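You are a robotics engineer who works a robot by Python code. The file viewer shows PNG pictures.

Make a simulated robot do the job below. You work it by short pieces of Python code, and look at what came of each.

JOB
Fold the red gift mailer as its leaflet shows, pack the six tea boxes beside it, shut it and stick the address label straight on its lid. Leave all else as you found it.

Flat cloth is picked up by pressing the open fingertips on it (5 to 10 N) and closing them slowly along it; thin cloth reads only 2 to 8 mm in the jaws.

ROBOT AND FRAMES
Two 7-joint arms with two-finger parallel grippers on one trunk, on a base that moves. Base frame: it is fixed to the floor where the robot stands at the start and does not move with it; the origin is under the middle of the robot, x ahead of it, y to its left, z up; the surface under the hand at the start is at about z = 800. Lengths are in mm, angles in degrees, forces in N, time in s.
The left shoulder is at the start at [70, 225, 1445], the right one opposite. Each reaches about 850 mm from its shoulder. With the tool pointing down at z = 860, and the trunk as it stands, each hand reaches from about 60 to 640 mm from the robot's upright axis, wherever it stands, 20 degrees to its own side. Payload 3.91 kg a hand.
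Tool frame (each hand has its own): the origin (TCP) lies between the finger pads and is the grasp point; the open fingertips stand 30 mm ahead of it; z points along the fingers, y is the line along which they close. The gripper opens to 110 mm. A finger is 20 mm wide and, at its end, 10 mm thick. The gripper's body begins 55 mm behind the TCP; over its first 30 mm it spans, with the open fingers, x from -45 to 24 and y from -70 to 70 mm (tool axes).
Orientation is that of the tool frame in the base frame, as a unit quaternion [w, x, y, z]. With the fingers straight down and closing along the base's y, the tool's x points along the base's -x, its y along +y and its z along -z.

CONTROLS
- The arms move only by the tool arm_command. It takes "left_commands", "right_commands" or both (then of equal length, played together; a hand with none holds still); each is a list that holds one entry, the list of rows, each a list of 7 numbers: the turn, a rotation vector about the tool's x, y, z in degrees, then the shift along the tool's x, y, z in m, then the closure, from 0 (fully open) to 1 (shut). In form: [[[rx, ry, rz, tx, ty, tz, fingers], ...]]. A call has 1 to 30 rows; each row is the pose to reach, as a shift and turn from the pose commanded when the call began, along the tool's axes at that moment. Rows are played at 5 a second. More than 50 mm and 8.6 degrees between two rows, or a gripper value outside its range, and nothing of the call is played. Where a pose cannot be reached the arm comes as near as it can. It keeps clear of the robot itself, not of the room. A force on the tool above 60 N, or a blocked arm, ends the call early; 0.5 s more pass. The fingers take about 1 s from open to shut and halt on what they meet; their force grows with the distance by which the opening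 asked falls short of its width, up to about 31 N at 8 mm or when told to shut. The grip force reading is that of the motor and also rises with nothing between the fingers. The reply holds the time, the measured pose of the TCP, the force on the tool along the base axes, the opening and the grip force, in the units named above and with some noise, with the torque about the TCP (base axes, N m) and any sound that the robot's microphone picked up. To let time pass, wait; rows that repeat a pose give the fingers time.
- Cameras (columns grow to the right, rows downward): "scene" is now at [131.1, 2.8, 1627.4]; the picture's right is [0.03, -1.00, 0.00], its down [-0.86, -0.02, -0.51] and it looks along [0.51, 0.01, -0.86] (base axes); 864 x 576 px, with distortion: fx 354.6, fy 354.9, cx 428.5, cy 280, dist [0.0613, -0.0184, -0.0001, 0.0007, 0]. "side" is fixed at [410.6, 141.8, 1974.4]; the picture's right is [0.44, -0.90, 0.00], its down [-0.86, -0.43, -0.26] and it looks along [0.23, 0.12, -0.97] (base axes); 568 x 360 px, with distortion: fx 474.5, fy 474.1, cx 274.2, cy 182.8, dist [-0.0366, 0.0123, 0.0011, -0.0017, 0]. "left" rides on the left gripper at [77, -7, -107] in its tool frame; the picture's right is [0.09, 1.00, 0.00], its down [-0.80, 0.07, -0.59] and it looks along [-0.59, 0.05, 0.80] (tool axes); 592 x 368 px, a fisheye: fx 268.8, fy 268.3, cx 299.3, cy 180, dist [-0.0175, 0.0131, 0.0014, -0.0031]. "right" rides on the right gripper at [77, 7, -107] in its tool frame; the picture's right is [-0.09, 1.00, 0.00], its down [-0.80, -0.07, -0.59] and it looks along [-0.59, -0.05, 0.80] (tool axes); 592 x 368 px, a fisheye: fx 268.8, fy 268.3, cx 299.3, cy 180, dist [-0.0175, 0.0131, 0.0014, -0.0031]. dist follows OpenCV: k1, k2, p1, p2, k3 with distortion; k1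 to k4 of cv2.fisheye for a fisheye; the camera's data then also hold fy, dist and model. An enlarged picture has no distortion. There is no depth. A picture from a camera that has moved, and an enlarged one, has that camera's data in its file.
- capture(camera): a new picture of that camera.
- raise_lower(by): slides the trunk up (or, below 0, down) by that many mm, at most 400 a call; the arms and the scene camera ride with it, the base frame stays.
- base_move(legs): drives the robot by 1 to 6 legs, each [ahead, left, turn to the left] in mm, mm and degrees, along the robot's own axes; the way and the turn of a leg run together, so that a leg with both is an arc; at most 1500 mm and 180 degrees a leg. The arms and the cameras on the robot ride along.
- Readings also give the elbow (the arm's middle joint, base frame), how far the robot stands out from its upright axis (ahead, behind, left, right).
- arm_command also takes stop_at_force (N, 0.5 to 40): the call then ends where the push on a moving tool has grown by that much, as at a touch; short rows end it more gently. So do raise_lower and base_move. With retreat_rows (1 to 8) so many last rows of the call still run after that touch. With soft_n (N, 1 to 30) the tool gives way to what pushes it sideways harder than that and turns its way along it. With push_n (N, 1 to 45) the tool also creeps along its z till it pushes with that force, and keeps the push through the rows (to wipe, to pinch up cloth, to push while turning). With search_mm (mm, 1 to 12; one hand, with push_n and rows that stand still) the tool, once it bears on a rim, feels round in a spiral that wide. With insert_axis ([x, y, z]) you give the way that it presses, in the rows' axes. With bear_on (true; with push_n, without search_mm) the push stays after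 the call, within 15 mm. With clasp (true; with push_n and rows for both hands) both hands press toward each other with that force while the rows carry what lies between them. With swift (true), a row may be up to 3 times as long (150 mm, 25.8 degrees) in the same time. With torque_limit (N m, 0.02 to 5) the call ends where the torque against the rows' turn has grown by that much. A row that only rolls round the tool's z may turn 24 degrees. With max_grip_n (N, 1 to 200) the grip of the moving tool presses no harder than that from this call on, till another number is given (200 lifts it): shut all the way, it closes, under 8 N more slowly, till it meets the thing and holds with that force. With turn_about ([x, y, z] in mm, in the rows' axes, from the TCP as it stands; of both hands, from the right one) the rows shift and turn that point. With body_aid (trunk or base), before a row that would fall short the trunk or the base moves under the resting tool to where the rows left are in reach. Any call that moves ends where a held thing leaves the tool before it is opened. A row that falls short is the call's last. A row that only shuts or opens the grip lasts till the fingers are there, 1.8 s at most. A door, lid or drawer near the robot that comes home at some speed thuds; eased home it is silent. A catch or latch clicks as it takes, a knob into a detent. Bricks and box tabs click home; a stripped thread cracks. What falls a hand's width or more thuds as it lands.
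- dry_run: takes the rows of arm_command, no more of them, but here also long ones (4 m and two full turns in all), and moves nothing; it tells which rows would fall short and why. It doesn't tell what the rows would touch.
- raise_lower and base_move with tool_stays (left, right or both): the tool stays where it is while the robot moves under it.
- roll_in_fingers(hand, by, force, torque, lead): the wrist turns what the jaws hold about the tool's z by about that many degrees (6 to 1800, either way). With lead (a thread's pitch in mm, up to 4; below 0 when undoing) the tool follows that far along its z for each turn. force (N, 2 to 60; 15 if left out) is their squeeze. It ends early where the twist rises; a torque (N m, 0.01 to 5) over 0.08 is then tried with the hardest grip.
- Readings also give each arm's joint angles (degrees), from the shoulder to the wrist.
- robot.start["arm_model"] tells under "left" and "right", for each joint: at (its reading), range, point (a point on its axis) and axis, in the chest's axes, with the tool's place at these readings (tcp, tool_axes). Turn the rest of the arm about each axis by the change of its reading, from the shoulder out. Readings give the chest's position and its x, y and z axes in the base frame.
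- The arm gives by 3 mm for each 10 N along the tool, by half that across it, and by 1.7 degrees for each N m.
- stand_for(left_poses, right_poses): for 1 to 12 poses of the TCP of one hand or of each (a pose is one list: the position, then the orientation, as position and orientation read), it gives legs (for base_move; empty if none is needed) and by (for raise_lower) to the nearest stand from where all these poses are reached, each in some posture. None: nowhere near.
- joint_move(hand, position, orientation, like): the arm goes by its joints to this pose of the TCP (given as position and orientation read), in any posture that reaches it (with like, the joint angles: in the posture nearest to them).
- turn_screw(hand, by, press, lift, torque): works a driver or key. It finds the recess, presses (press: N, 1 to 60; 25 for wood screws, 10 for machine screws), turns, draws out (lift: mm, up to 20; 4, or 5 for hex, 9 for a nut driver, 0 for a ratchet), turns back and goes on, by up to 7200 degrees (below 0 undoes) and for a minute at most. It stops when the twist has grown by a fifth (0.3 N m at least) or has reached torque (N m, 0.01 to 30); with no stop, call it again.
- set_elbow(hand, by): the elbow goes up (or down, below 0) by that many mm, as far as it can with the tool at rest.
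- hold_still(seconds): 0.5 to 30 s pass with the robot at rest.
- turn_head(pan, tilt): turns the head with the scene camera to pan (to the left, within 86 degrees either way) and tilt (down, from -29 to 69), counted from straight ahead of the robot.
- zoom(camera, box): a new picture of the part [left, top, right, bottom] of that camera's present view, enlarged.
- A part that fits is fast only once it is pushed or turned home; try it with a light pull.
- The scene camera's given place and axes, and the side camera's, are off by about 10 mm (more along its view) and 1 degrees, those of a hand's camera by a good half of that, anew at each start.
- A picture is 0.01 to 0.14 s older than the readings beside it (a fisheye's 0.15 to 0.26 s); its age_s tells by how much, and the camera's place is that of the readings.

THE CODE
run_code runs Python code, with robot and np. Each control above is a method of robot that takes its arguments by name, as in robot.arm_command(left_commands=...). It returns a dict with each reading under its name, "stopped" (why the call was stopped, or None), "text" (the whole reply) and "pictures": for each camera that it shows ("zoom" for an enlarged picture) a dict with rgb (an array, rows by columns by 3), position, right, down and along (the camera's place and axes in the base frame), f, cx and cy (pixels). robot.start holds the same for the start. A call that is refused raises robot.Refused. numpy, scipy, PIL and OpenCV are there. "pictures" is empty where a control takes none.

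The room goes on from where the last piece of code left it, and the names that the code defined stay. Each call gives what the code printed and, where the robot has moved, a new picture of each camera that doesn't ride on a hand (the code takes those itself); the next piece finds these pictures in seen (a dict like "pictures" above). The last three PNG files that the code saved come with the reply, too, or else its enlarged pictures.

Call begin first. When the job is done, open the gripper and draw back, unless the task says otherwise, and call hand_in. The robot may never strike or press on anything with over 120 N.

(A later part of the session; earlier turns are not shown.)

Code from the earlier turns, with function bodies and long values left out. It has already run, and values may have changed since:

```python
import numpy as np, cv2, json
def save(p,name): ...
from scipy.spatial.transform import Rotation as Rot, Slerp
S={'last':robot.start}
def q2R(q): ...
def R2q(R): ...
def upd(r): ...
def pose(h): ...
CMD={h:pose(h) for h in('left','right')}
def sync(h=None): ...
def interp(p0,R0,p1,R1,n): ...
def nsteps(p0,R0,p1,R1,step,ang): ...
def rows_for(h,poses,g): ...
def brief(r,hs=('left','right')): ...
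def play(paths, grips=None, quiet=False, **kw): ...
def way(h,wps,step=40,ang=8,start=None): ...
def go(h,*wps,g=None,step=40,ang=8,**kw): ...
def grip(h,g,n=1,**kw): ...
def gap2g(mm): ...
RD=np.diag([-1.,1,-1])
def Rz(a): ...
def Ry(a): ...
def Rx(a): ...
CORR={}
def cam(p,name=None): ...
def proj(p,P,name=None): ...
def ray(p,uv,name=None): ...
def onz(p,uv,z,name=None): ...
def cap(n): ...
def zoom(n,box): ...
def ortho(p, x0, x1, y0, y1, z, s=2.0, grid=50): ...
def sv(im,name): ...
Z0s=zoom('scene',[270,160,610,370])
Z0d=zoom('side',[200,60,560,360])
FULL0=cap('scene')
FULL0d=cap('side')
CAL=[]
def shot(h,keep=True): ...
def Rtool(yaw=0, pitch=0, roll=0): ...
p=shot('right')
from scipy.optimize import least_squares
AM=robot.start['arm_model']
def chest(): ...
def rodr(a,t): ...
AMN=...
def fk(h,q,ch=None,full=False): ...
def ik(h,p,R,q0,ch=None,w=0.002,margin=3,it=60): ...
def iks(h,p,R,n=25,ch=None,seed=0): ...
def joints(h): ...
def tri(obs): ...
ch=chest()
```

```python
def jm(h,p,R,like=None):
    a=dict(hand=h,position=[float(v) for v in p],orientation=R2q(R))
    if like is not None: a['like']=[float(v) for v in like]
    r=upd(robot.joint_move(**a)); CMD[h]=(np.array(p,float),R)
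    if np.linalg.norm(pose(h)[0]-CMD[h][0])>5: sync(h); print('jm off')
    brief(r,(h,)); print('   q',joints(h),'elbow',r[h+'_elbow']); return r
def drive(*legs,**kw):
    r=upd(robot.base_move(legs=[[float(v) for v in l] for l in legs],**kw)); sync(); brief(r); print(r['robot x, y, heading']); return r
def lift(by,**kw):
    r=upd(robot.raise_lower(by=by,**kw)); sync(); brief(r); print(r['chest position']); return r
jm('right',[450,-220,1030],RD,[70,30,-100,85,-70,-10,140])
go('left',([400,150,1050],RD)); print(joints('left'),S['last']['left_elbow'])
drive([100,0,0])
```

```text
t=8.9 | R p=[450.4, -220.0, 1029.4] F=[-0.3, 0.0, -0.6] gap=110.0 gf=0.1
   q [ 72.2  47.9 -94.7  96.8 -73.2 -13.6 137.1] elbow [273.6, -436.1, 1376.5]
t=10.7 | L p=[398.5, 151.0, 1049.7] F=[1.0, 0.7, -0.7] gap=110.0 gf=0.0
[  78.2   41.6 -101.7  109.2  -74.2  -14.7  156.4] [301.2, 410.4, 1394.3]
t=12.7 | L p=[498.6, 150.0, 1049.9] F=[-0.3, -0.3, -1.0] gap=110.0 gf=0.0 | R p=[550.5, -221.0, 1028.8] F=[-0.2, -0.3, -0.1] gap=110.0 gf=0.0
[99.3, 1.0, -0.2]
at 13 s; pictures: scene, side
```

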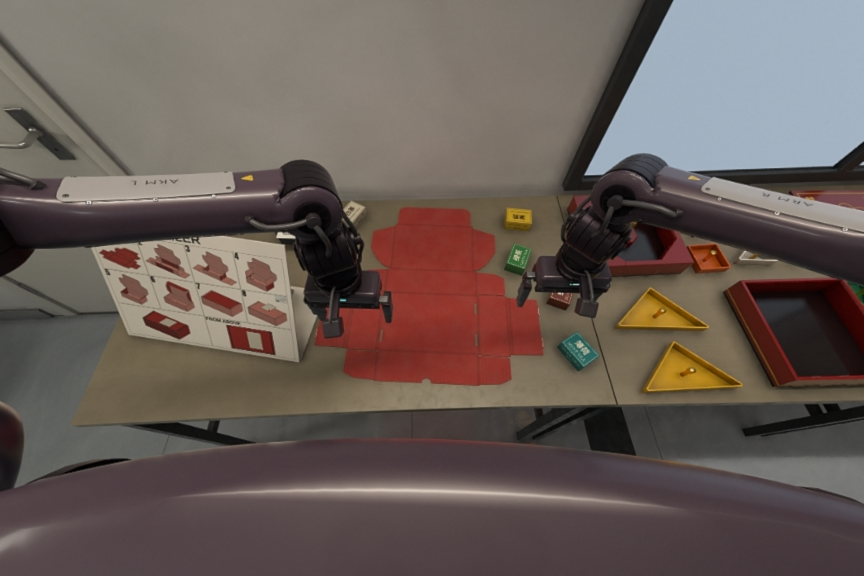

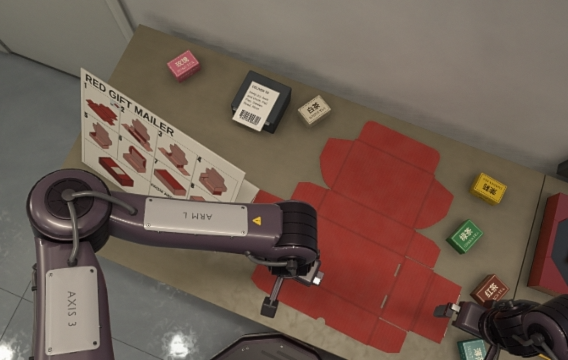

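```python
CAL=[p for p in CAL]
def shot(h):
    upd(robot.hold_still(seconds=0.5)); p=cap(h); p['tool']=pose(h); return p
go('left',([430,230,1080],RD),quiet=True)
ims=[]
for P,R in [([620,-60,940],Rtool(0,0)),([600,-20,920],Rtool(60,0)),([640,-60,920],Rtool(100,0)),([590,-90,900],Rtool(-25,0)),([680,-40,980],Rtool(20,20))]:
    r=go('right',(P,R)); print(joints('right'))
    p=shot('right'); CAL.append(p); ims.append(p['rgb'])
go('right',([480,-230,1030],RD))
for P,R in [([620,90,940],Rtool(0,0)),([600,50,920],Rtool(-60,0)),([640,80,920],Rtool(-100,0)),([590,110,900],Rtool(20,0)),([680,60,980],Rtool(-20,20))]:
    r=go('left',(P,R)); print(joints('left'))
    p=shot('left'); CAL.append(p); ims.append(p['rgb'])
go('left',([430,200,1050],RD))
sv(np.vstack([np.hstack(ims[i:i+2]) for i in range(0,10,2)]),'a.png')
```

```text
t=16.3 | R p=[617.5, -58.5, 941.2] F=[0.1, -0.1, -0.4] gap=110.0 gf=0.0
[ 66.1  10.  -98.   55.  -66.3 -12.2 133.9]
t=19.4 | R p=[598.1, -17.9, 921.1] F=[0.4, -0.1, -0.3] gap=110.0 gf=0.1
[  69.9    2.1 -113.2   54.2  -59.    -3.2   85.2]
t=21.4 | R p=[639.8, -58.2, 921.0] F=[-0.1, 0.5, -1.7] gap=110.0 gf=0.1
[  75.     0.4 -126.9   48.3  -51.6   11.3   46.5]
t=25.4 | R p=[587.9, -88.2, 900.1] F=[0.2, 1.2, -0.5] gap=110.0 gf=0.2
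[ 57.2  16.  -91.   58.6 -63.8 -21.  153. ]
t=27.7 | R p=[677.0, -37.1, 982.4] F=[-0.6, -0.4, 0.4] gap=110.0 gf=0.0
[  70.6   16.9 -101.3   68.2  -49.1  -20.6  115.6]
t=30.9 | R p=[477.5, -228.5, 1030.7] F=[0.7, -0.1, -0.3] gap=110.0 gf=0.0
t=32.8 | L p=[617.9, 88.6, 941.2] F=[0.7, -0.9, -0.1] gap=110.0 gf=0.2
[  69.3   14.2 -104.4   59.8  -63.2   -8.   136.3]
t=35.4 | L p=[597.3, 48.2, 921.8] F=[-0.8, -0.1, -0.5] gap=110.0 gf=0.1
[  74.     5.6 -120.8   60.4  -54.1    0.7   89.1]
t=37.3 | L p=[638.7, 80.8, 920.9] F=[0.0, -0.3, 0.3] gap=110.0 gf=0.1
[  76.1    3.8 -127.6   52.1  -50.4   10.5   46.5]
t=41.3 | L p=[587.4, 110.3, 901.2] F=[-0.2, 0.4, 0.2] gap=110.0 gf=0.1
[ 58.2  19.7 -92.9  61.9 -62.7 -19.4 148. ]
t=43.4 | L p=[675.8, 59.7, 980.6] F=[-0.4, -0.3, 0.0] gap=110.0 gf=0.1
[  71.5   20.1 -103.2   70.9  -47.4  -20.   115.4]
t=46.4 | L p=[427.0, 200.5, 1052.3] F=[0.0, -0.6, -0.9] gap=110.0 gf=0.1
at 46 s; pictures: scene, side, a.png
```

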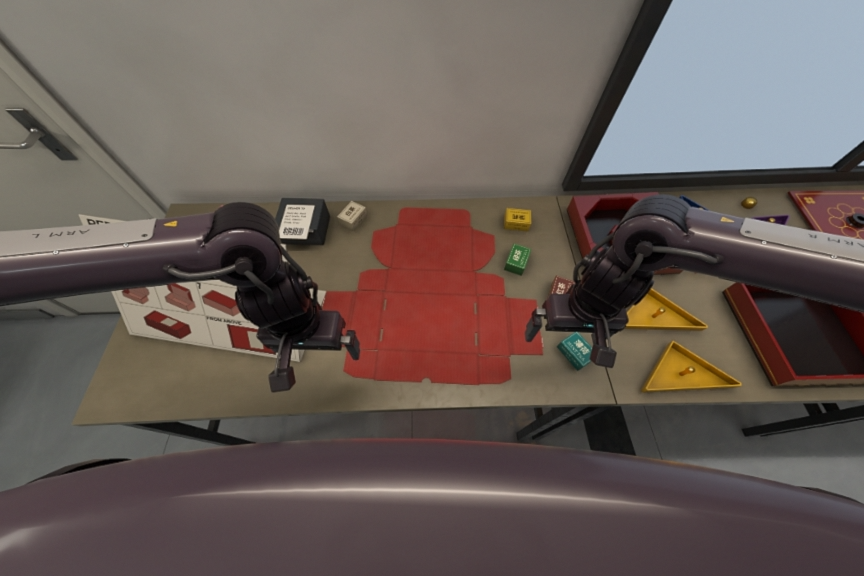

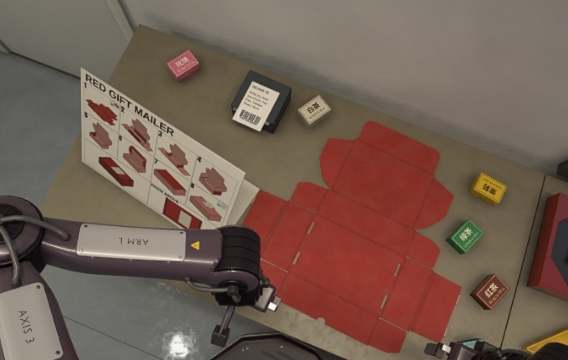

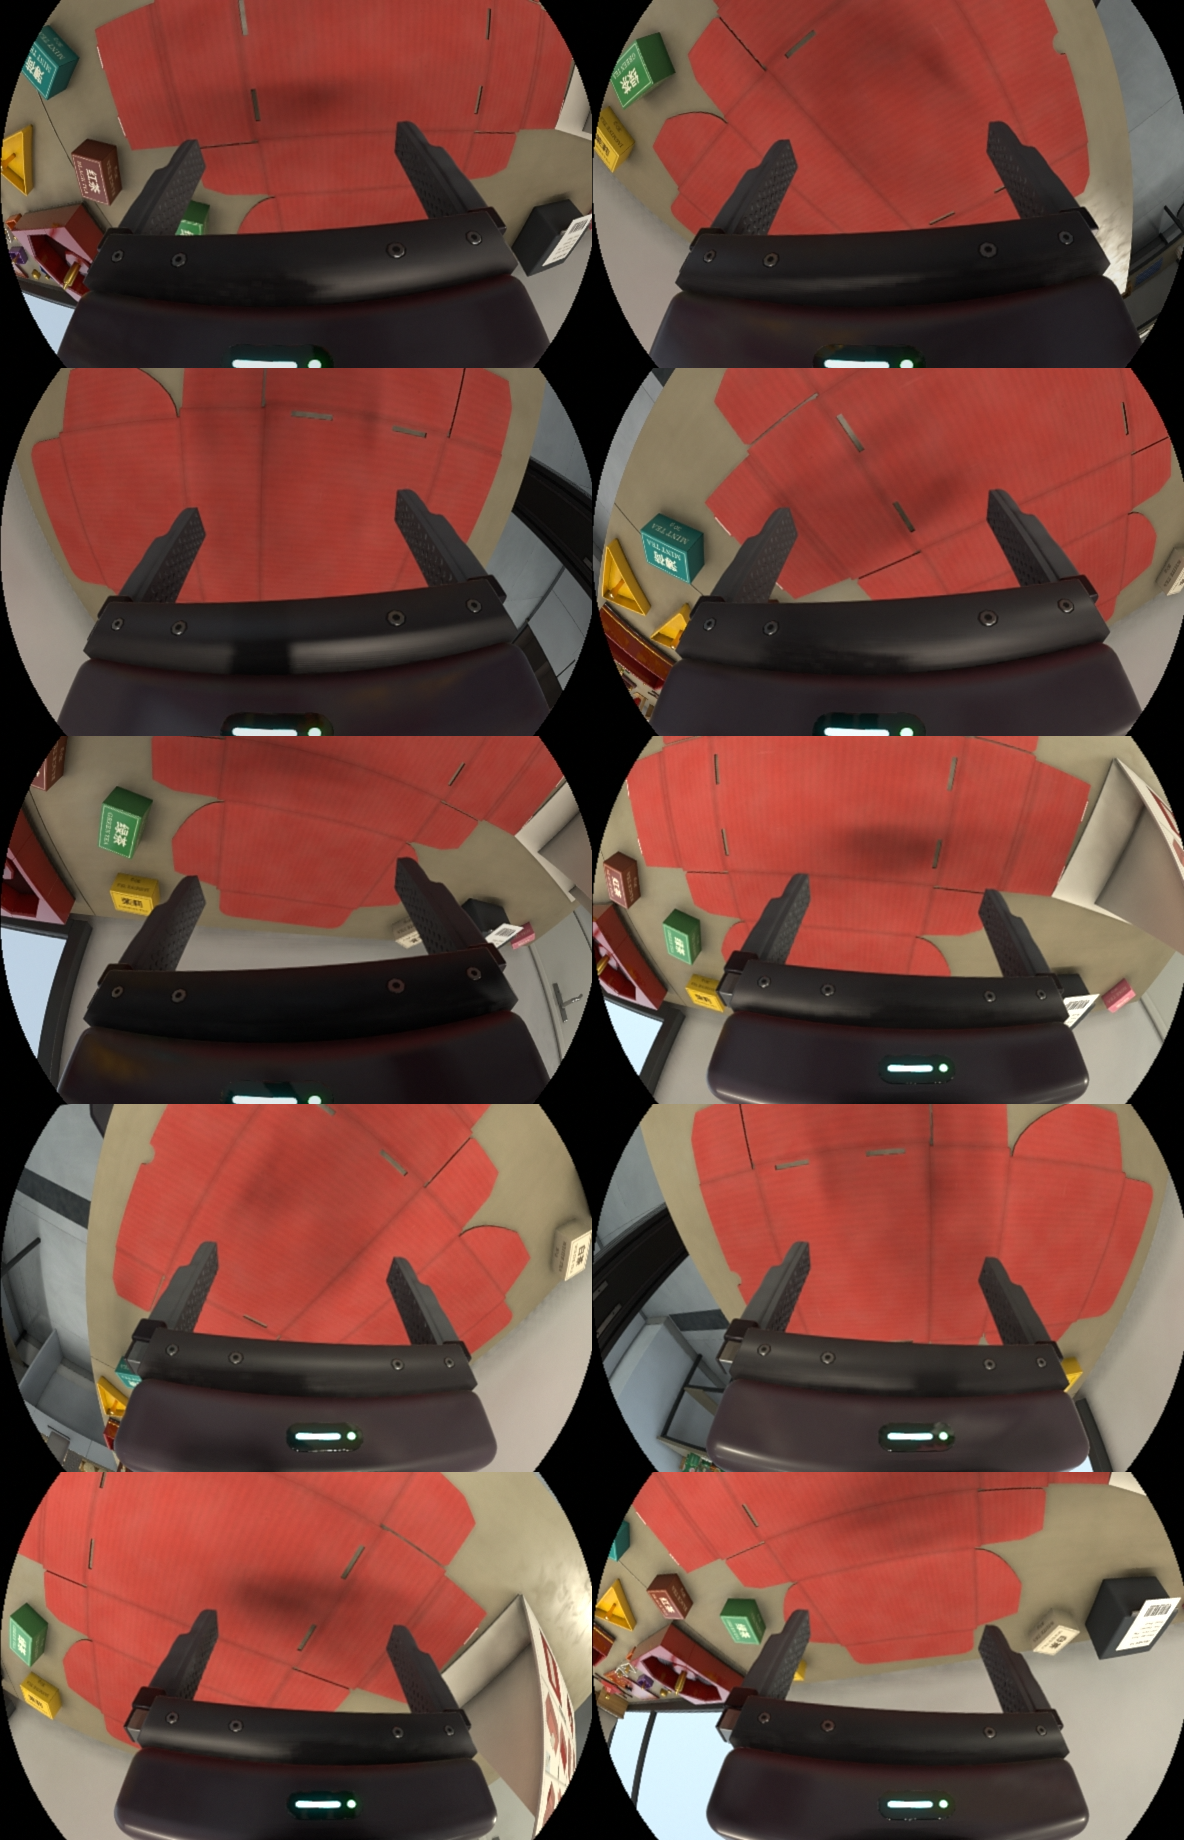

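```python
def redness(im):
    im=im.astype(np.float32)+5; return np.clip((im[...,0]/(im[...,1]+im[...,2])*2-1.25)/1.0,0,1)
X0,X1,Y0,Y1,SC=380,1020,-380,380,2.0
def omap(p,z=802):
    im=ortho(p,X0,X1,Y0,Y1,z,SC,0)
    q=dict(p); v=np.full(p['rgb'].shape,255,np.uint8)
    if p['name'] in('left','right'):
        dark=(p['rgb'].max(2)<88).astype(np.uint8); dark=cv2.morphologyEx(dark,cv2.MORPH_OPEN,np.ones((7,7),np.uint8)); dark=cv2.dilate(dark,np.ones((9,9),np.uint8)); v[dark>0]=0
    q['rgb']=v; m=ortho(q,X0,X1,Y0,Y1,z,SC,0)[...,0]>250
    return redness(im),m
Z1s=zoom('scene',[330,190,560,400]); 
T,Tm=omap(Z0d)
feats=[(540,148),(557,148),(540,-85),(632,148),(632,-85),(440,33),(455,227),(455,-162),(727,227),(727,-162),(665,307),(662,-242),(516,307),(516,-242),(746,150),(746,-85),(868,208),(868,-143),(893,143),(893,-79),(510,229),(510,-164),(670,229),(670,-164),(962,135),(962,-70)]
feats[0]=(548,150); del feats[1]
def px(x,y): return int((Y1-y)*SC),int((X1-x)*SC)
def match(views,init=None,W=44,Sr=60):
    obs=[]
    for i,p in enumerate(views):
        I,M=omap(p)
        # global shift
        for j,(x,y) in enumerate(feats):
            u,v=px(x,y); t=T[v-W:v+W,u-W:u+W]
            if init is not None: u2,v2=px(*init[j])
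            else: u2,v2=u,v
            a=I[max(0,v2-W-Sr):v2+W+Sr,max(0,u2-W-Sr):u2+W+Sr]
            if a.shape!=(2*(W+Sr),2*(W+Sr)): continue
            res=cv2.matchTemplate(a,t,cv2.TM_CCOEFF_NORMED); _,mx,_,loc=cv2.minMaxLoc(res)
            uu=u2-Sr+loc[0]; vv=v2-Sr+loc[1]
            if mx<0.8 or M[vv-W:vv+W,uu-W:uu+W].mean()<0.999: continue
            P=np.array([X1-vv/SC,Y1-uu/SC,802]); 
            c,R=cam(p); d=P-c
            if -d[2]/np.linalg.norm(d)<0.5: continue
            obs.append((i,j,proj(p,P)[0],P,mx))
    return obs
views=CAL+[Z0s,Z0d,Z1s]
obs=match(views)
names=['left','right','scene','side']
def solve(obs,zfix=None):
    def unpack(v):
        for k,n in enumerate(names): CORR[n]=(v[6*k:6*k+3],v[6*k+3:6*k+6]/1000)
        return v[24],v[25:].reshape(-1,2)
    def f(v):
        z,F=unpack(v); out=[]
        for i in range(len(views)):
            oo=[o for o in obs if o[0]==i]
            if not oo: continue
            P=onz(views[i],[o[2] for o in oo],z)[:,:2]; out.append((P-F[[o[1] for o in oo]]).ravel())
        pri=np.concatenate([np.r_[v[6*k:6*k+3]/(6 if k<2 else 12),v[6*k+3:6*k+6]/(10 if k<2 else 18)] for k in range(4)])
        return np.r_[np.concatenate(out),pri*0.7,(F-np.array(feats)).ravel()*1e-3,0 if zfix is None else (z-zfix)*10]
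    v=np.r_[np.zeros(24),802,np.array(feats,float).ravel()]
    s=least_squares(f,v,loss='soft_l1',f_scale=1.0); z,F=unpack(s.x)
    print('n',len(obs),'rms',np.sqrt(np.mean(s.fun[:2*len(obs)]**2)),'med',np.median(np.abs(s.fun[:2*len(obs)])),'z',z)
    for n in names: print(n,CORR[n][0],np.degrees(CORR[n][1]).round(2).tolist())
    return z,F
z,F=solve(obs)
obs=match(views,F,Sr=14); z,F=solve(obs)
print([sum(o[0]==i for o in obs) for i in range(len(views))])
sv(ortho(Z0s,400,1000,-320,360,z,2),'a.png')
```

```text
n 141 rms 3.5297205501800457 med 0.28772550030258515 z 801.4201294550229
left [ -3.7  -5.1 -10.2] [-0.43, 0.18, -0.08]
right [ 1.6  2.3 10.4] [0.28, -0.31, 0.36]
scene [-2.7 -0.7  2.5] [-0.8, -0.34, -0.2]
side [10.  -2.4  5.5] [-0.3, 0.38, 0.75]
n 140 rms 0.4621299813448243 med 0.23442056341994544 z 801.0968579057478
left [ -3.3  -5.2 -10.4] [-0.48, 0.13, -0.12]
right [ 1.5  2.1 10.1] [0.23, -0.34, 0.35]
scene [-3.1  1.1  2.1] [-0.68, -0.32, -0.25]
side [ 8.6 -1.4  4.4] [-0.24, 0.44, 0.74]
[3, 6, 5, 4, 5, 8, 8, 7, 5, 9, 8, 25, 24, 23]
at 46 s; pictures: a.png
```

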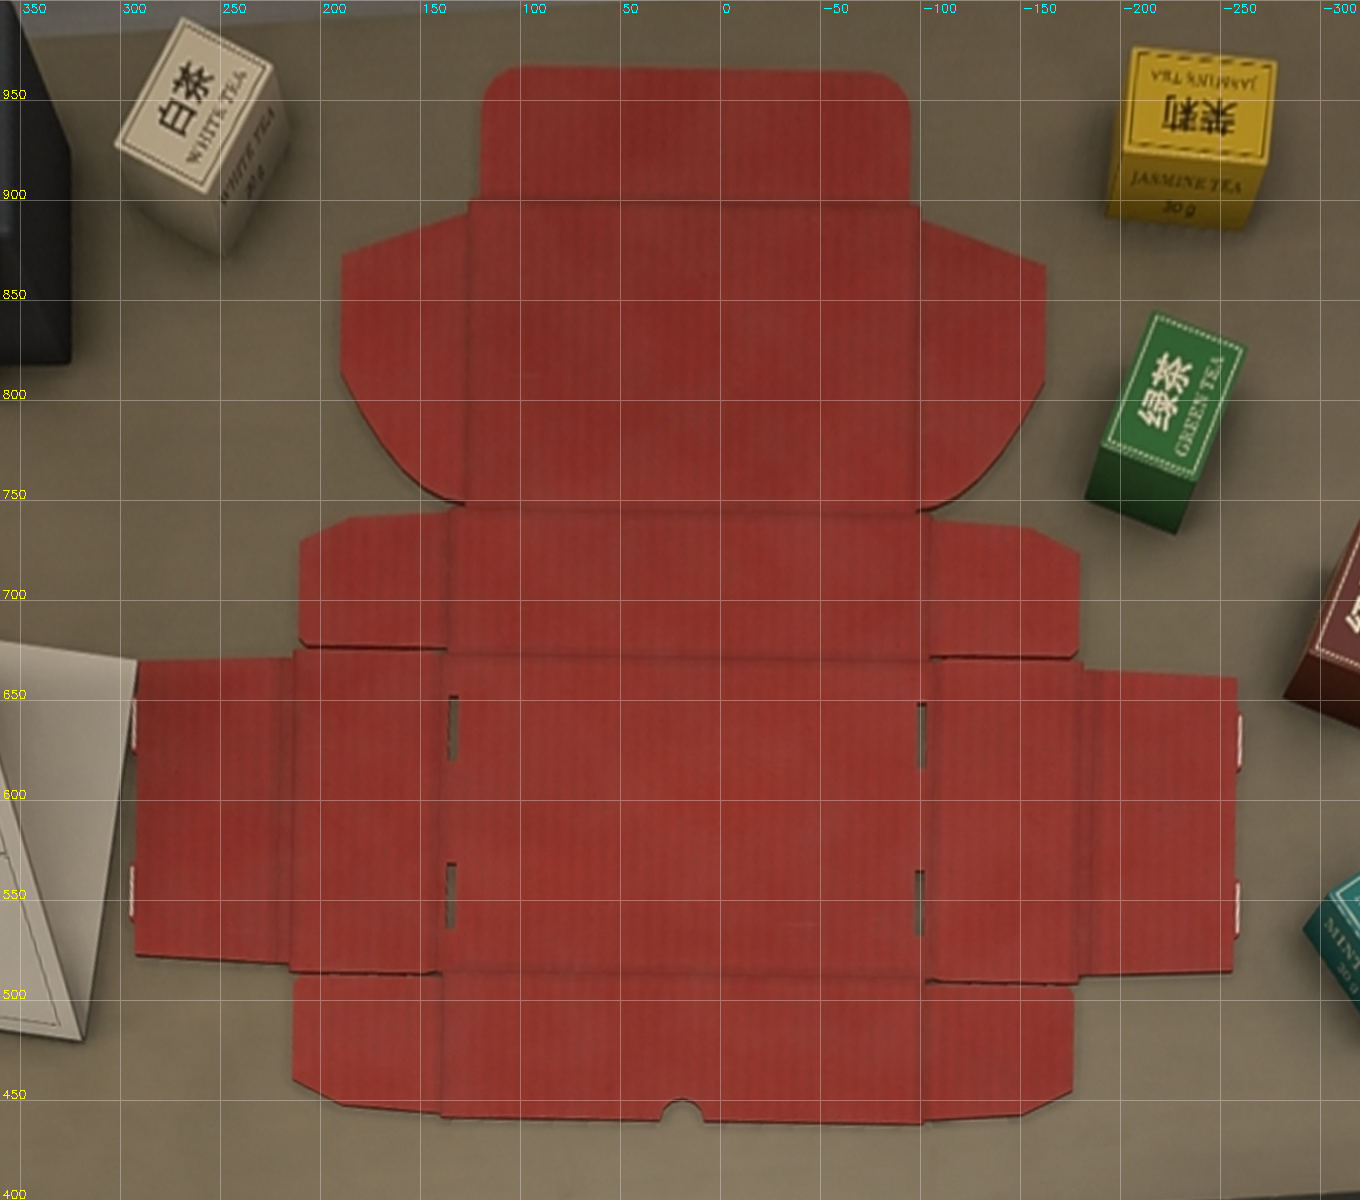

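```python
def settle(t=0.5):
    r=upd(robot.hold_still(seconds=t)); return r
def resync(h,n=3):
    ps=[];qs=[]
    for i in range(n):
        settle(); p,R=pose(h); ps.append(p); qs.append(R)
    CMD[h]=(np.mean(ps,0),Rot.from_matrix(np.array(qs)).mean().as_matrix())
lift(-60)
resync('left'); resync('right')
go('right',([560,-40,880],RD),g=1.0)
go('right',[560,-40,842]); resync('right'); print(CMD['right'][0])
r=go('right',([560,-40,822],RD),step=1.0,stop_at_force=3)
r=settle(1); brief(r,('right',))
p=cap('right'); save(p,'a.png')
go('right',([560,-40,845],RD))
go('right',([425,-60,845],RD)); resync('right')
r=go('right',([425,-60,822],RD),step=1.0,stop_at_force=3)
r=settle(1); brief(r,('right',))
p=zoom('right',[200,60,400,200]); save(p,'b.png')
go('right',([425,-60,850],RD))
```

```text
t=47.7 | L p=[427.4, 202.7, 991.5] F=[-0.2, -0.1, 0.0] gap=110.0 gf=0.1 | R p=[477.2, -229.8, 970.6] F=[0.4, 0.1, 0.0] gap=110.0 gf=0.1
[102.6, 0.0, 1388.9]
t=53.1 | R p=[562.2, -39.4, 881.5] F=[-0.3, 0.0, 0.2] gap=0.0 gf=24.1
t=54.0 | R p=[560.1, -39.3, 842.2] F=[0.1, 0.8, -0.3] gap=0.0 gf=24.6
[561.1 -40.3 843.1]
t=58.5 | R p=[559.5, -38.6, 833.7] F=[0.4, 0.6, -0.6] gap=0.0 gf=24.5 STOP:stopped in row 12 (right hand): the force on the tool changed by as much as was asked; the commanded pose now lies on the row's line, as far along as the tool got
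t=59.5 | R p=[559.5, -38.7, 833.8] F=[-0.3, 0.0, 0.0] gap=0.0 gf=23.8
t=60.0 | R p=[560.7, -40.7, 843.5] F=[-0.2, -0.1, 0.3] gap=0.0 gf=24.1
t=61.3 | R p=[424.2, -61.3, 844.6] F=[0.1, -0.2, -0.8] gap=0.0 gf=24.2
t=66.7 | R p=[427.1, -60.7, 829.0] F=[-0.5, -2.0, 2.2] gap=0.0 gf=23.8 STOP:stopped in row 17 (right hand): the force on the tool changed by as much as was asked; the commanded pose now lies on the row's line, as far along as the tool got
t=67.7 | R p=[427.1, -60.7, 829.0] F=[-0.3, -1.7, 2.2] gap=0.0 gf=23.9
t=68.3 | R p=[424.5, -61.3, 850.9] F=[-0.2, -0.3, 0.1] gap=0.0 gf=24.3
at 68 s; pictures: scene, side, a.png, b.png
```

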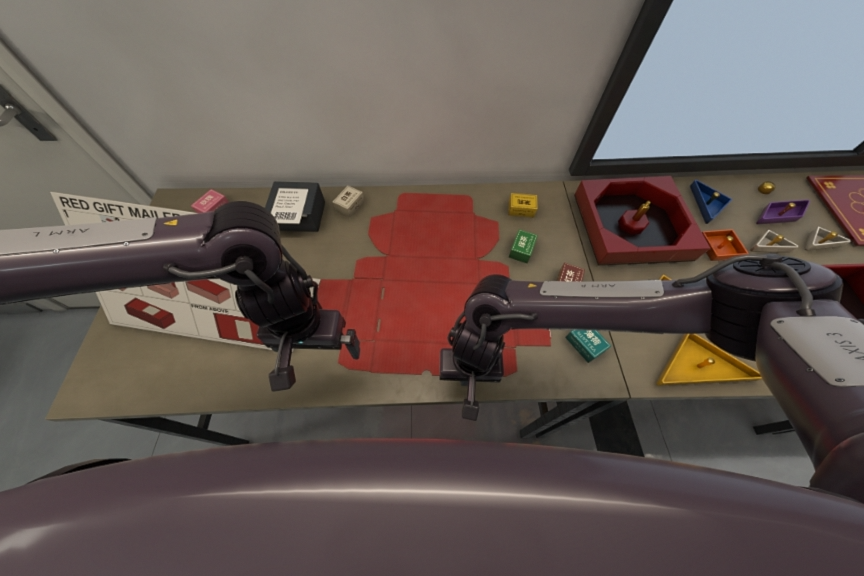

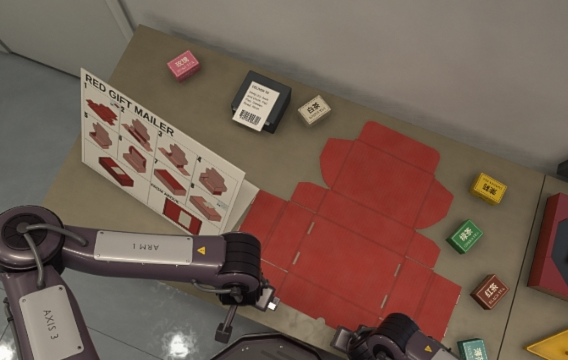

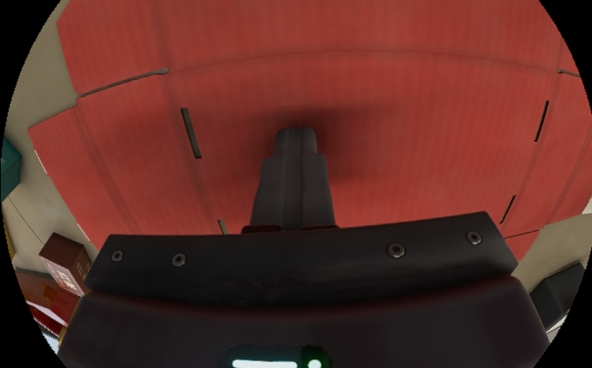

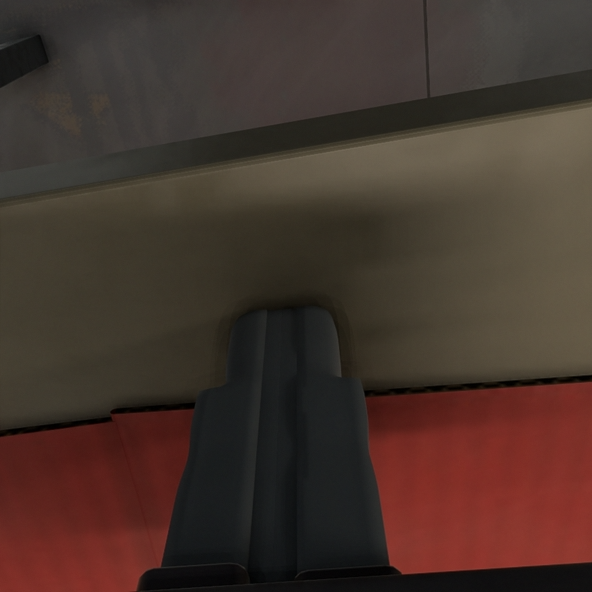

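```python
ZT=799.5
BOX=dict(c=np.array([592.0,17.0]),yaw=-0.83)
def B(x,y,z=0):
    return np.r_[BOX['c'],ZT]+Rz(BOX['yaw'])@np.array([x,y,z],float)
def RB(R): return Rz(BOX['yaw'])@R
def force(h,t=0.6):
    r=settle(t); return np.array(r[h+'_ft_force'])
def at(P,R,c):  # TCP pose that puts tool point c at P
    return (np.array(P,float)-R@np.array(c,float),R)
def tp(h,c):
    p,R=pose(h); return p+R@np.array(c,float)
def hold_down(h,P,R,n=18,g=None):
    go(h,(np.array(P)+[0,0,42],R),g=g,quiet=True)
    go(h,(np.array(P)+[0,0,35],R),quiet=True)
    r=play({h:[CMD[h]]*8},push_n=n,bear_on=True); return r
go('right',([440,-100,900],RD),quiet=True)
RF=RB(Ry(-3)@Rtool(90))
cF=[0,30,30]
go('right',at(B(-162,-100,30),RF,cF),g=gap2g(60))
go('left',([560,80,950],RD),(B(35,45,70),RB(RD)))
hold_down('left',B(35,45,0),RB(RD))
print(S['last']['text'])
resync('right')
go('right',at(B(-162,-100,6),RF,cF))
r=go('right',at(B(-162,-100,-5),RF,cF),step=0.7,stop_at_force=3)
print(force('right'),tp('right',cF),force('left'))
save(cap('right'),'a.png'); save(cap('left'),'b.png')
```

```text
t=72.9 | R p=[455.4, -81.7, 861.3] F=[0.5, -0.5, 0.6] gap=60.5 gf=0.1
t=75.0 | L p=[626.0, 58.8, 869.7] F=[-0.2, 0.1, 0.1] gap=110.0 gf=0.1
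t=78.8 | L p=[626.6, 59.5, 832.9] F=[-3.4, 1.5, 17.6] gap=110.0 gf=0.0
clock: 78.8
left_position: [626.6, 59.5, 832.9]
left_orientation: [-0.001, 0.005, 1.0, 0.0]
left_ft_force: [-3.4, 1.5, 17.6]
left_mean force: [-2.49, 1.12, 16.02]
left_still pressing with: 18
left_wrist_torque: [0.12, 0.07, 0.04]
left_finger_gap: 110.0
left_grip_force: 0.0
left_joint angles: [62.5, 1.7, -103.6, 38.0, -59.7, -6.2, 127.2]
left_elbow: [433.7, 214.3, 1243.8]
right_position: [454.8, -82.2, 861.9]
right_orientation: [0.018, -0.7, 0.713, -0.018]
right_ft_force: [-0.1, -0.8, 0.1]
right_mean force: [0.18, -0.09, 0.09]
right_wrist_torque: [0.02, -0.01, -0.01]
right_finger_gap: 60.5
right_grip_force: 0.0
right_joint angles: [71.1, 22.6, -119.9, 96.2, -53.3, -24.0, 72.1]
right_elbow: [433.6, -323.0, 1285.9]
left joints allow a turn about the tool's z of: [330.0, -150.0]
trunk travel left (down, up): [-882.0, 58.0]
robot x, y, heading: [99.1, 1.0, -0.2]
stands out: [589.0, 265.0, 290.0, 400.0]
chest position: [101.0, 0.1, 1386.4]
chest axes: [[1.0, 0.0, -0.0019], [0.0, 1.0, 0.0004], [0.0019, -0.0004, 1.0]]
head pan, tilt: [1.5, 58.9]
t=81.6 | R p=[457.1, -81.2, 837.6] F=[0.4, -0.4, -0.1] gap=60.5 gf=0.1
t=84.0 | R p=[457.1, -79.9, 831.7] F=[-0.4, 1.1, 0.7] gap=60.7 gf=0.2 STOP:stopped in row 9 (right hand): the force on the tool changed by as much as was asked; the commanded pose now lies on the row's line, as far along as the tool got
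[-0.8 -0.2  0.5] [428.5 -79.6 800.4] [-3.1  1.8 17.7]
at 85 s; pictures: scene, side, a.png, b.png
```

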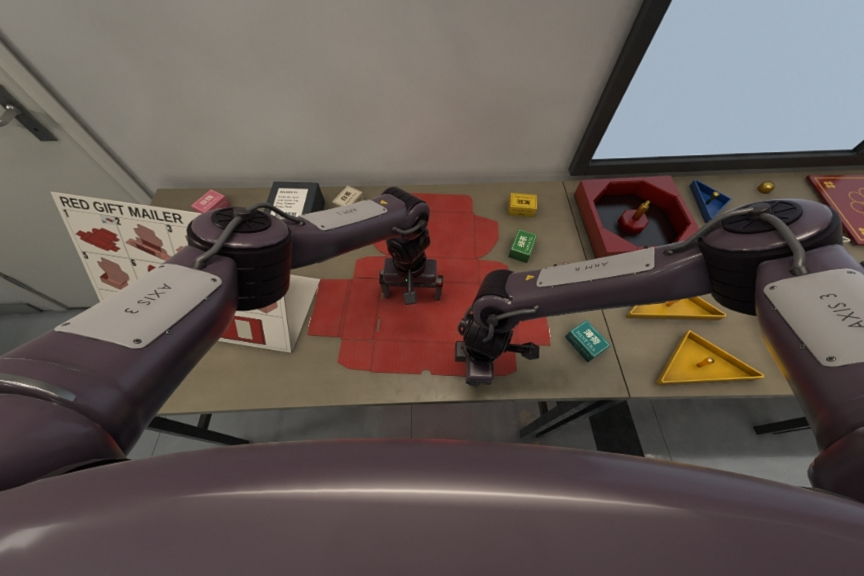

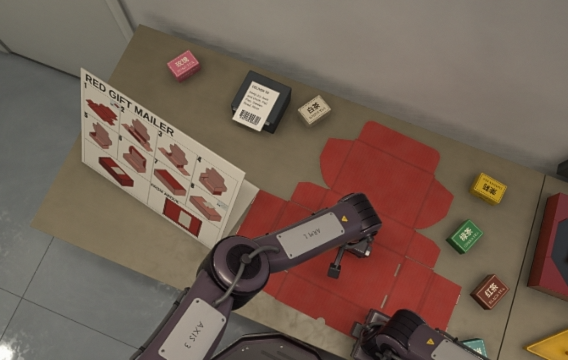

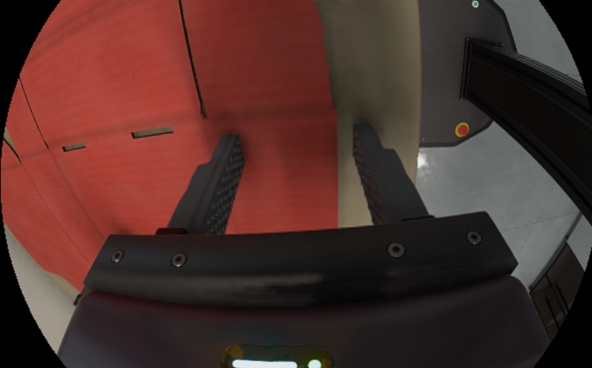

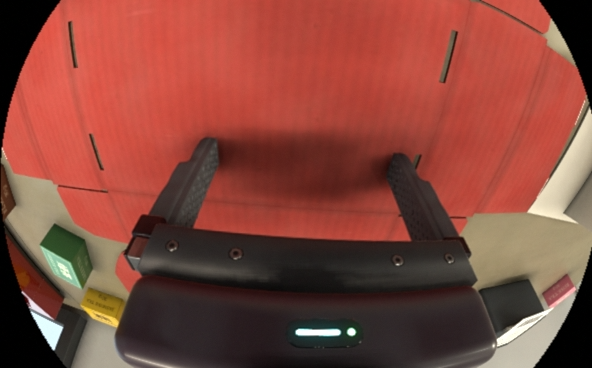

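```python
def nudge(h,d,n=3,g=None,**kw):
    p,R=CMD[h]; r=play({h:[(p+np.array(d,float),R)]*n},{h:g} if g is not None else None,quiet=True,**kw)
    return np.array(r.get(h+'_mean force',r[h+'_ft_force']))
F=nudge('right',[0,0,-0.3]); print(F)
for i in range(16):
    F=nudge('right',[1.0,0,0]); print(i,F,tp('right',cF),S['last']['right_finger_gap'],S['last']['left_ft_force'])
    if F[0]<-6: break
save(zoom('right',[290,70,410,190]),'a.png')
```

```text
[-0.3 -0.8  1.1]
0 [-0.9 -0.1  0.6] [430.1 -79.7 801.5] 60.7 [-3.9, 0.5, 16.8]
1 [-0.5  0.1  0.9] [430.1 -79.7 801.5] 60.7 [-2.6, 1.2, 18.5]
2 [-0.6 -0.5  1. ] [431.  -79.  801.2] 60.7 [-3.0, 0.1, 17.0]
3 [-0.2 -0.5  0.2] [432.1 -79.8 800.2] 60.7 [-3.3, 0.7, 17.3]
4 [-0.2  0.4  0.7] [434.3 -79.1 801.6] 60.7 [-2.8, 0.7, 16.7]
5 [-0.7 -0.1  0.8] [434.8 -79.5 801.1] 60.7 [-3.9, 0.2, 18.4]
6 [-0.4 -0.5  0.3] [435.2 -80.  800.4] 60.7 [-2.7, 1.6, 17.6]
7 [-0.3 -0.1  0.9] [435.2 -80.  800.4] 60.7 [-3.6, 1.3, 17.8]
8 [-1.8  0.3 -0.2] [436.9 -80.2 800.9] 61.0 [-3.3, 1.1, 17.2]
9 [-2.7  0.3  0.1] [437.3 -80.4 800.7] 61.1 [-2.5, 1.6, 17.0]
10 [-4.4 -1.4  0.6] [437.5 -80.7 800.1] 61.0 [-2.0, 0.9, 16.7]
11 [-4.8 -1.7 -0.1] [438.5 -81.  800.6] 61.3 [-1.9, 0.4, 17.5]
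12 [-5.2 -1.2 -0.1] [439.7 -81.4 801.4] 61.4 [-1.4, 0.9, 16.6]
13 [-5.4 -1.7 -0.5] [440.2 -81.7 801.5] 61.4 [-0.1, -0.4, 16.1]
14 [-5.7 -2.   0.1] [440.8 -82.  801. ] 61.4 [-1.8, 1.6, 18.8]
15 [-6.5 -2.4 -0.3] [441.  -82.1 801.1] 61.4 [-0.7, 1.3, 18.4]
at 97 s; pictures: scene, side, a.png
```

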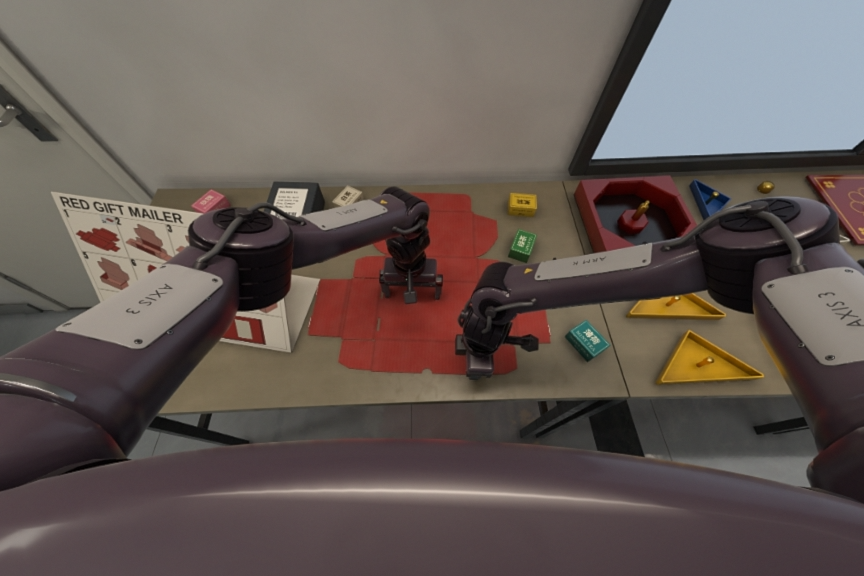

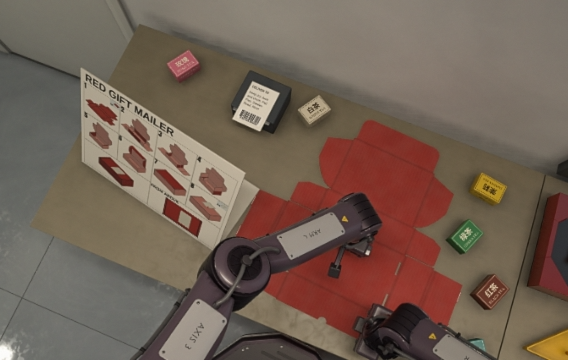

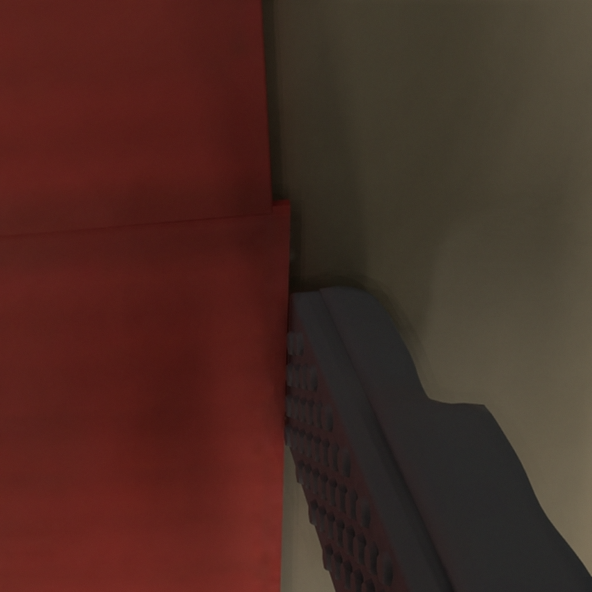

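```python
p0,R0=CMD['right']; L=72.5
def arcF(phi): return p0+np.array([L*(1-np.cos(np.radians(phi))),0,L*np.sin(np.radians(phi))])
for phi in [2,4,7,10,14,18,22]:
    F=nudge('right',arcF(phi)-CMD['right'][0]); print(phi,F,tp('right',cF),S['last']['left_ft_force'])
save(cap('right'),'a.png')
```

```text
2 [-6.8 -2.8 -0.6] [440.4 -82.  802.9] [-0.5, 2.0, 20.6]
4 [-6.6 -2.4 -0.8] [442.5 -82.3 805.1] [-0.3, 0.9, 18.4]
7 [-0.4  0.1  0.1] [446.  -80.1 810.4] [-0.3, 0.6, 17.4]
10 [ 0.3 -0.1 -0.2] [445.8 -80.2 815.2] [0.5, 0.3, 17.6]
14 [0.2 0.  0.2] [446.5 -81.1 820.4] [0.6, 1.6, 17.7]
18 [0.3 0.3 0.1] [448.2 -80.8 824.3] [-1.0, 1.8, 15.9]
22 [-0.2 -0.2  0.6] [450.9 -80.6 830.1] [0.8, 0.6, 18.1]
at 103 s; pictures: scene, side, a.png
```

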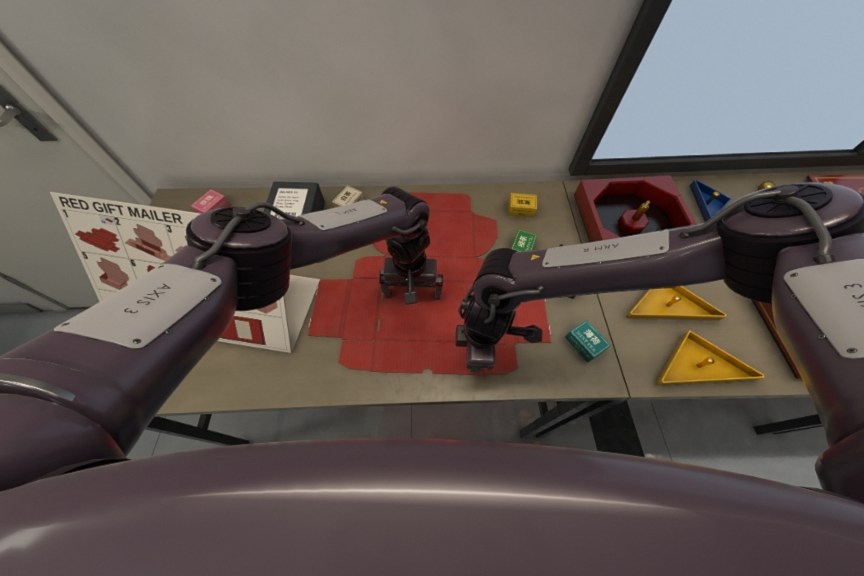

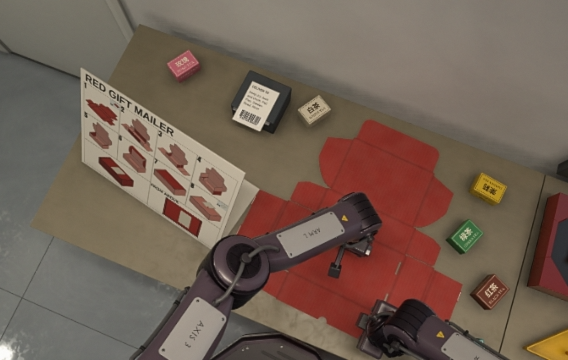

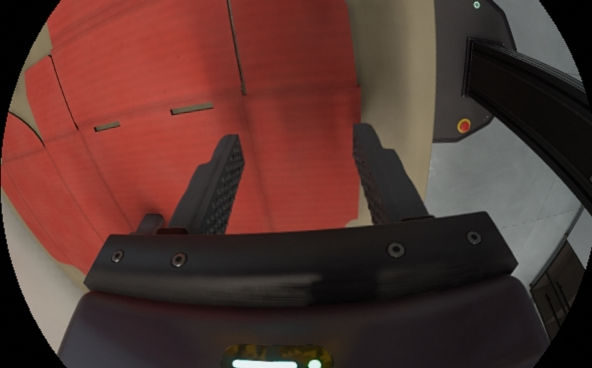

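```python
def orthoB(p,x0,x1,y0,y1,z=1.6,s=4.0,grid=10,lab=20):
    xs=x1-np.arange(int((x1-x0)*s))/s; ys=y1-np.arange(int((y1-y0)*s))/s
    Y,X=np.meshgrid(ys,xs); P=np.stack([X.ravel(),Y.ravel(),np.full(X.size,z)],1)@Rz(BOX['yaw']).T+np.r_[BOX['c'],ZT]
    uv=proj(p,P).astype(np.float32)
    im=cv2.remap(p['rgb'],uv[:,0].reshape(X.shape),uv[:,1].reshape(X.shape),cv2.INTER_CUBIC)
    if grid:
        ov=im.copy()
        for x in range(int(np.ceil(x0/grid))*grid,int(x1)+1,grid):
            v=int(round((x1-x)*s)); cv2.line(ov,(0,v),(im.shape[1],v),(255,255,255),1)
        for y in range(int(np.ceil(y0/grid))*grid,int(y1)+1,grid):
            u=int(round((y1-y)*s)); cv2.line(ov,(u,0),(u,im.shape[0]),(255,255,255),1)
        im=cv2.addWeighted(ov,0.2,im,0.8,0)
        for x in range(int(np.ceil(x0/lab))*lab,int(x1)+1,lab): cv2.putText(im,str(x),(2,int((x1-x)*s)-2),0,0.4,(255,255,0),1)
        for y in range(int(np.ceil(y0/lab))*lab,int(y1)+1,lab): cv2.putText(im,str(y),(int((y1-y)*s)+2,12),0,0.4,(0,255,255),1)
    return im
def gam(im,g=0.7): return (255*(im/255.)**g).astype(np.uint8)
sv(gam(orthoB(Z1s,-160,170,-285,20,s=3.6,grid=20)),'a.png')
sv(gam(orthoB(Z1s,140,385,-200,200,s=3.2,grid=20)),'b.png')
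sv(gam(orthoB(CAL[1],-60,170,-285,-60,s=5,grid=20)),'c.png')
```

```text
at 103 s; pictures: a.png, b.png, c.png
```

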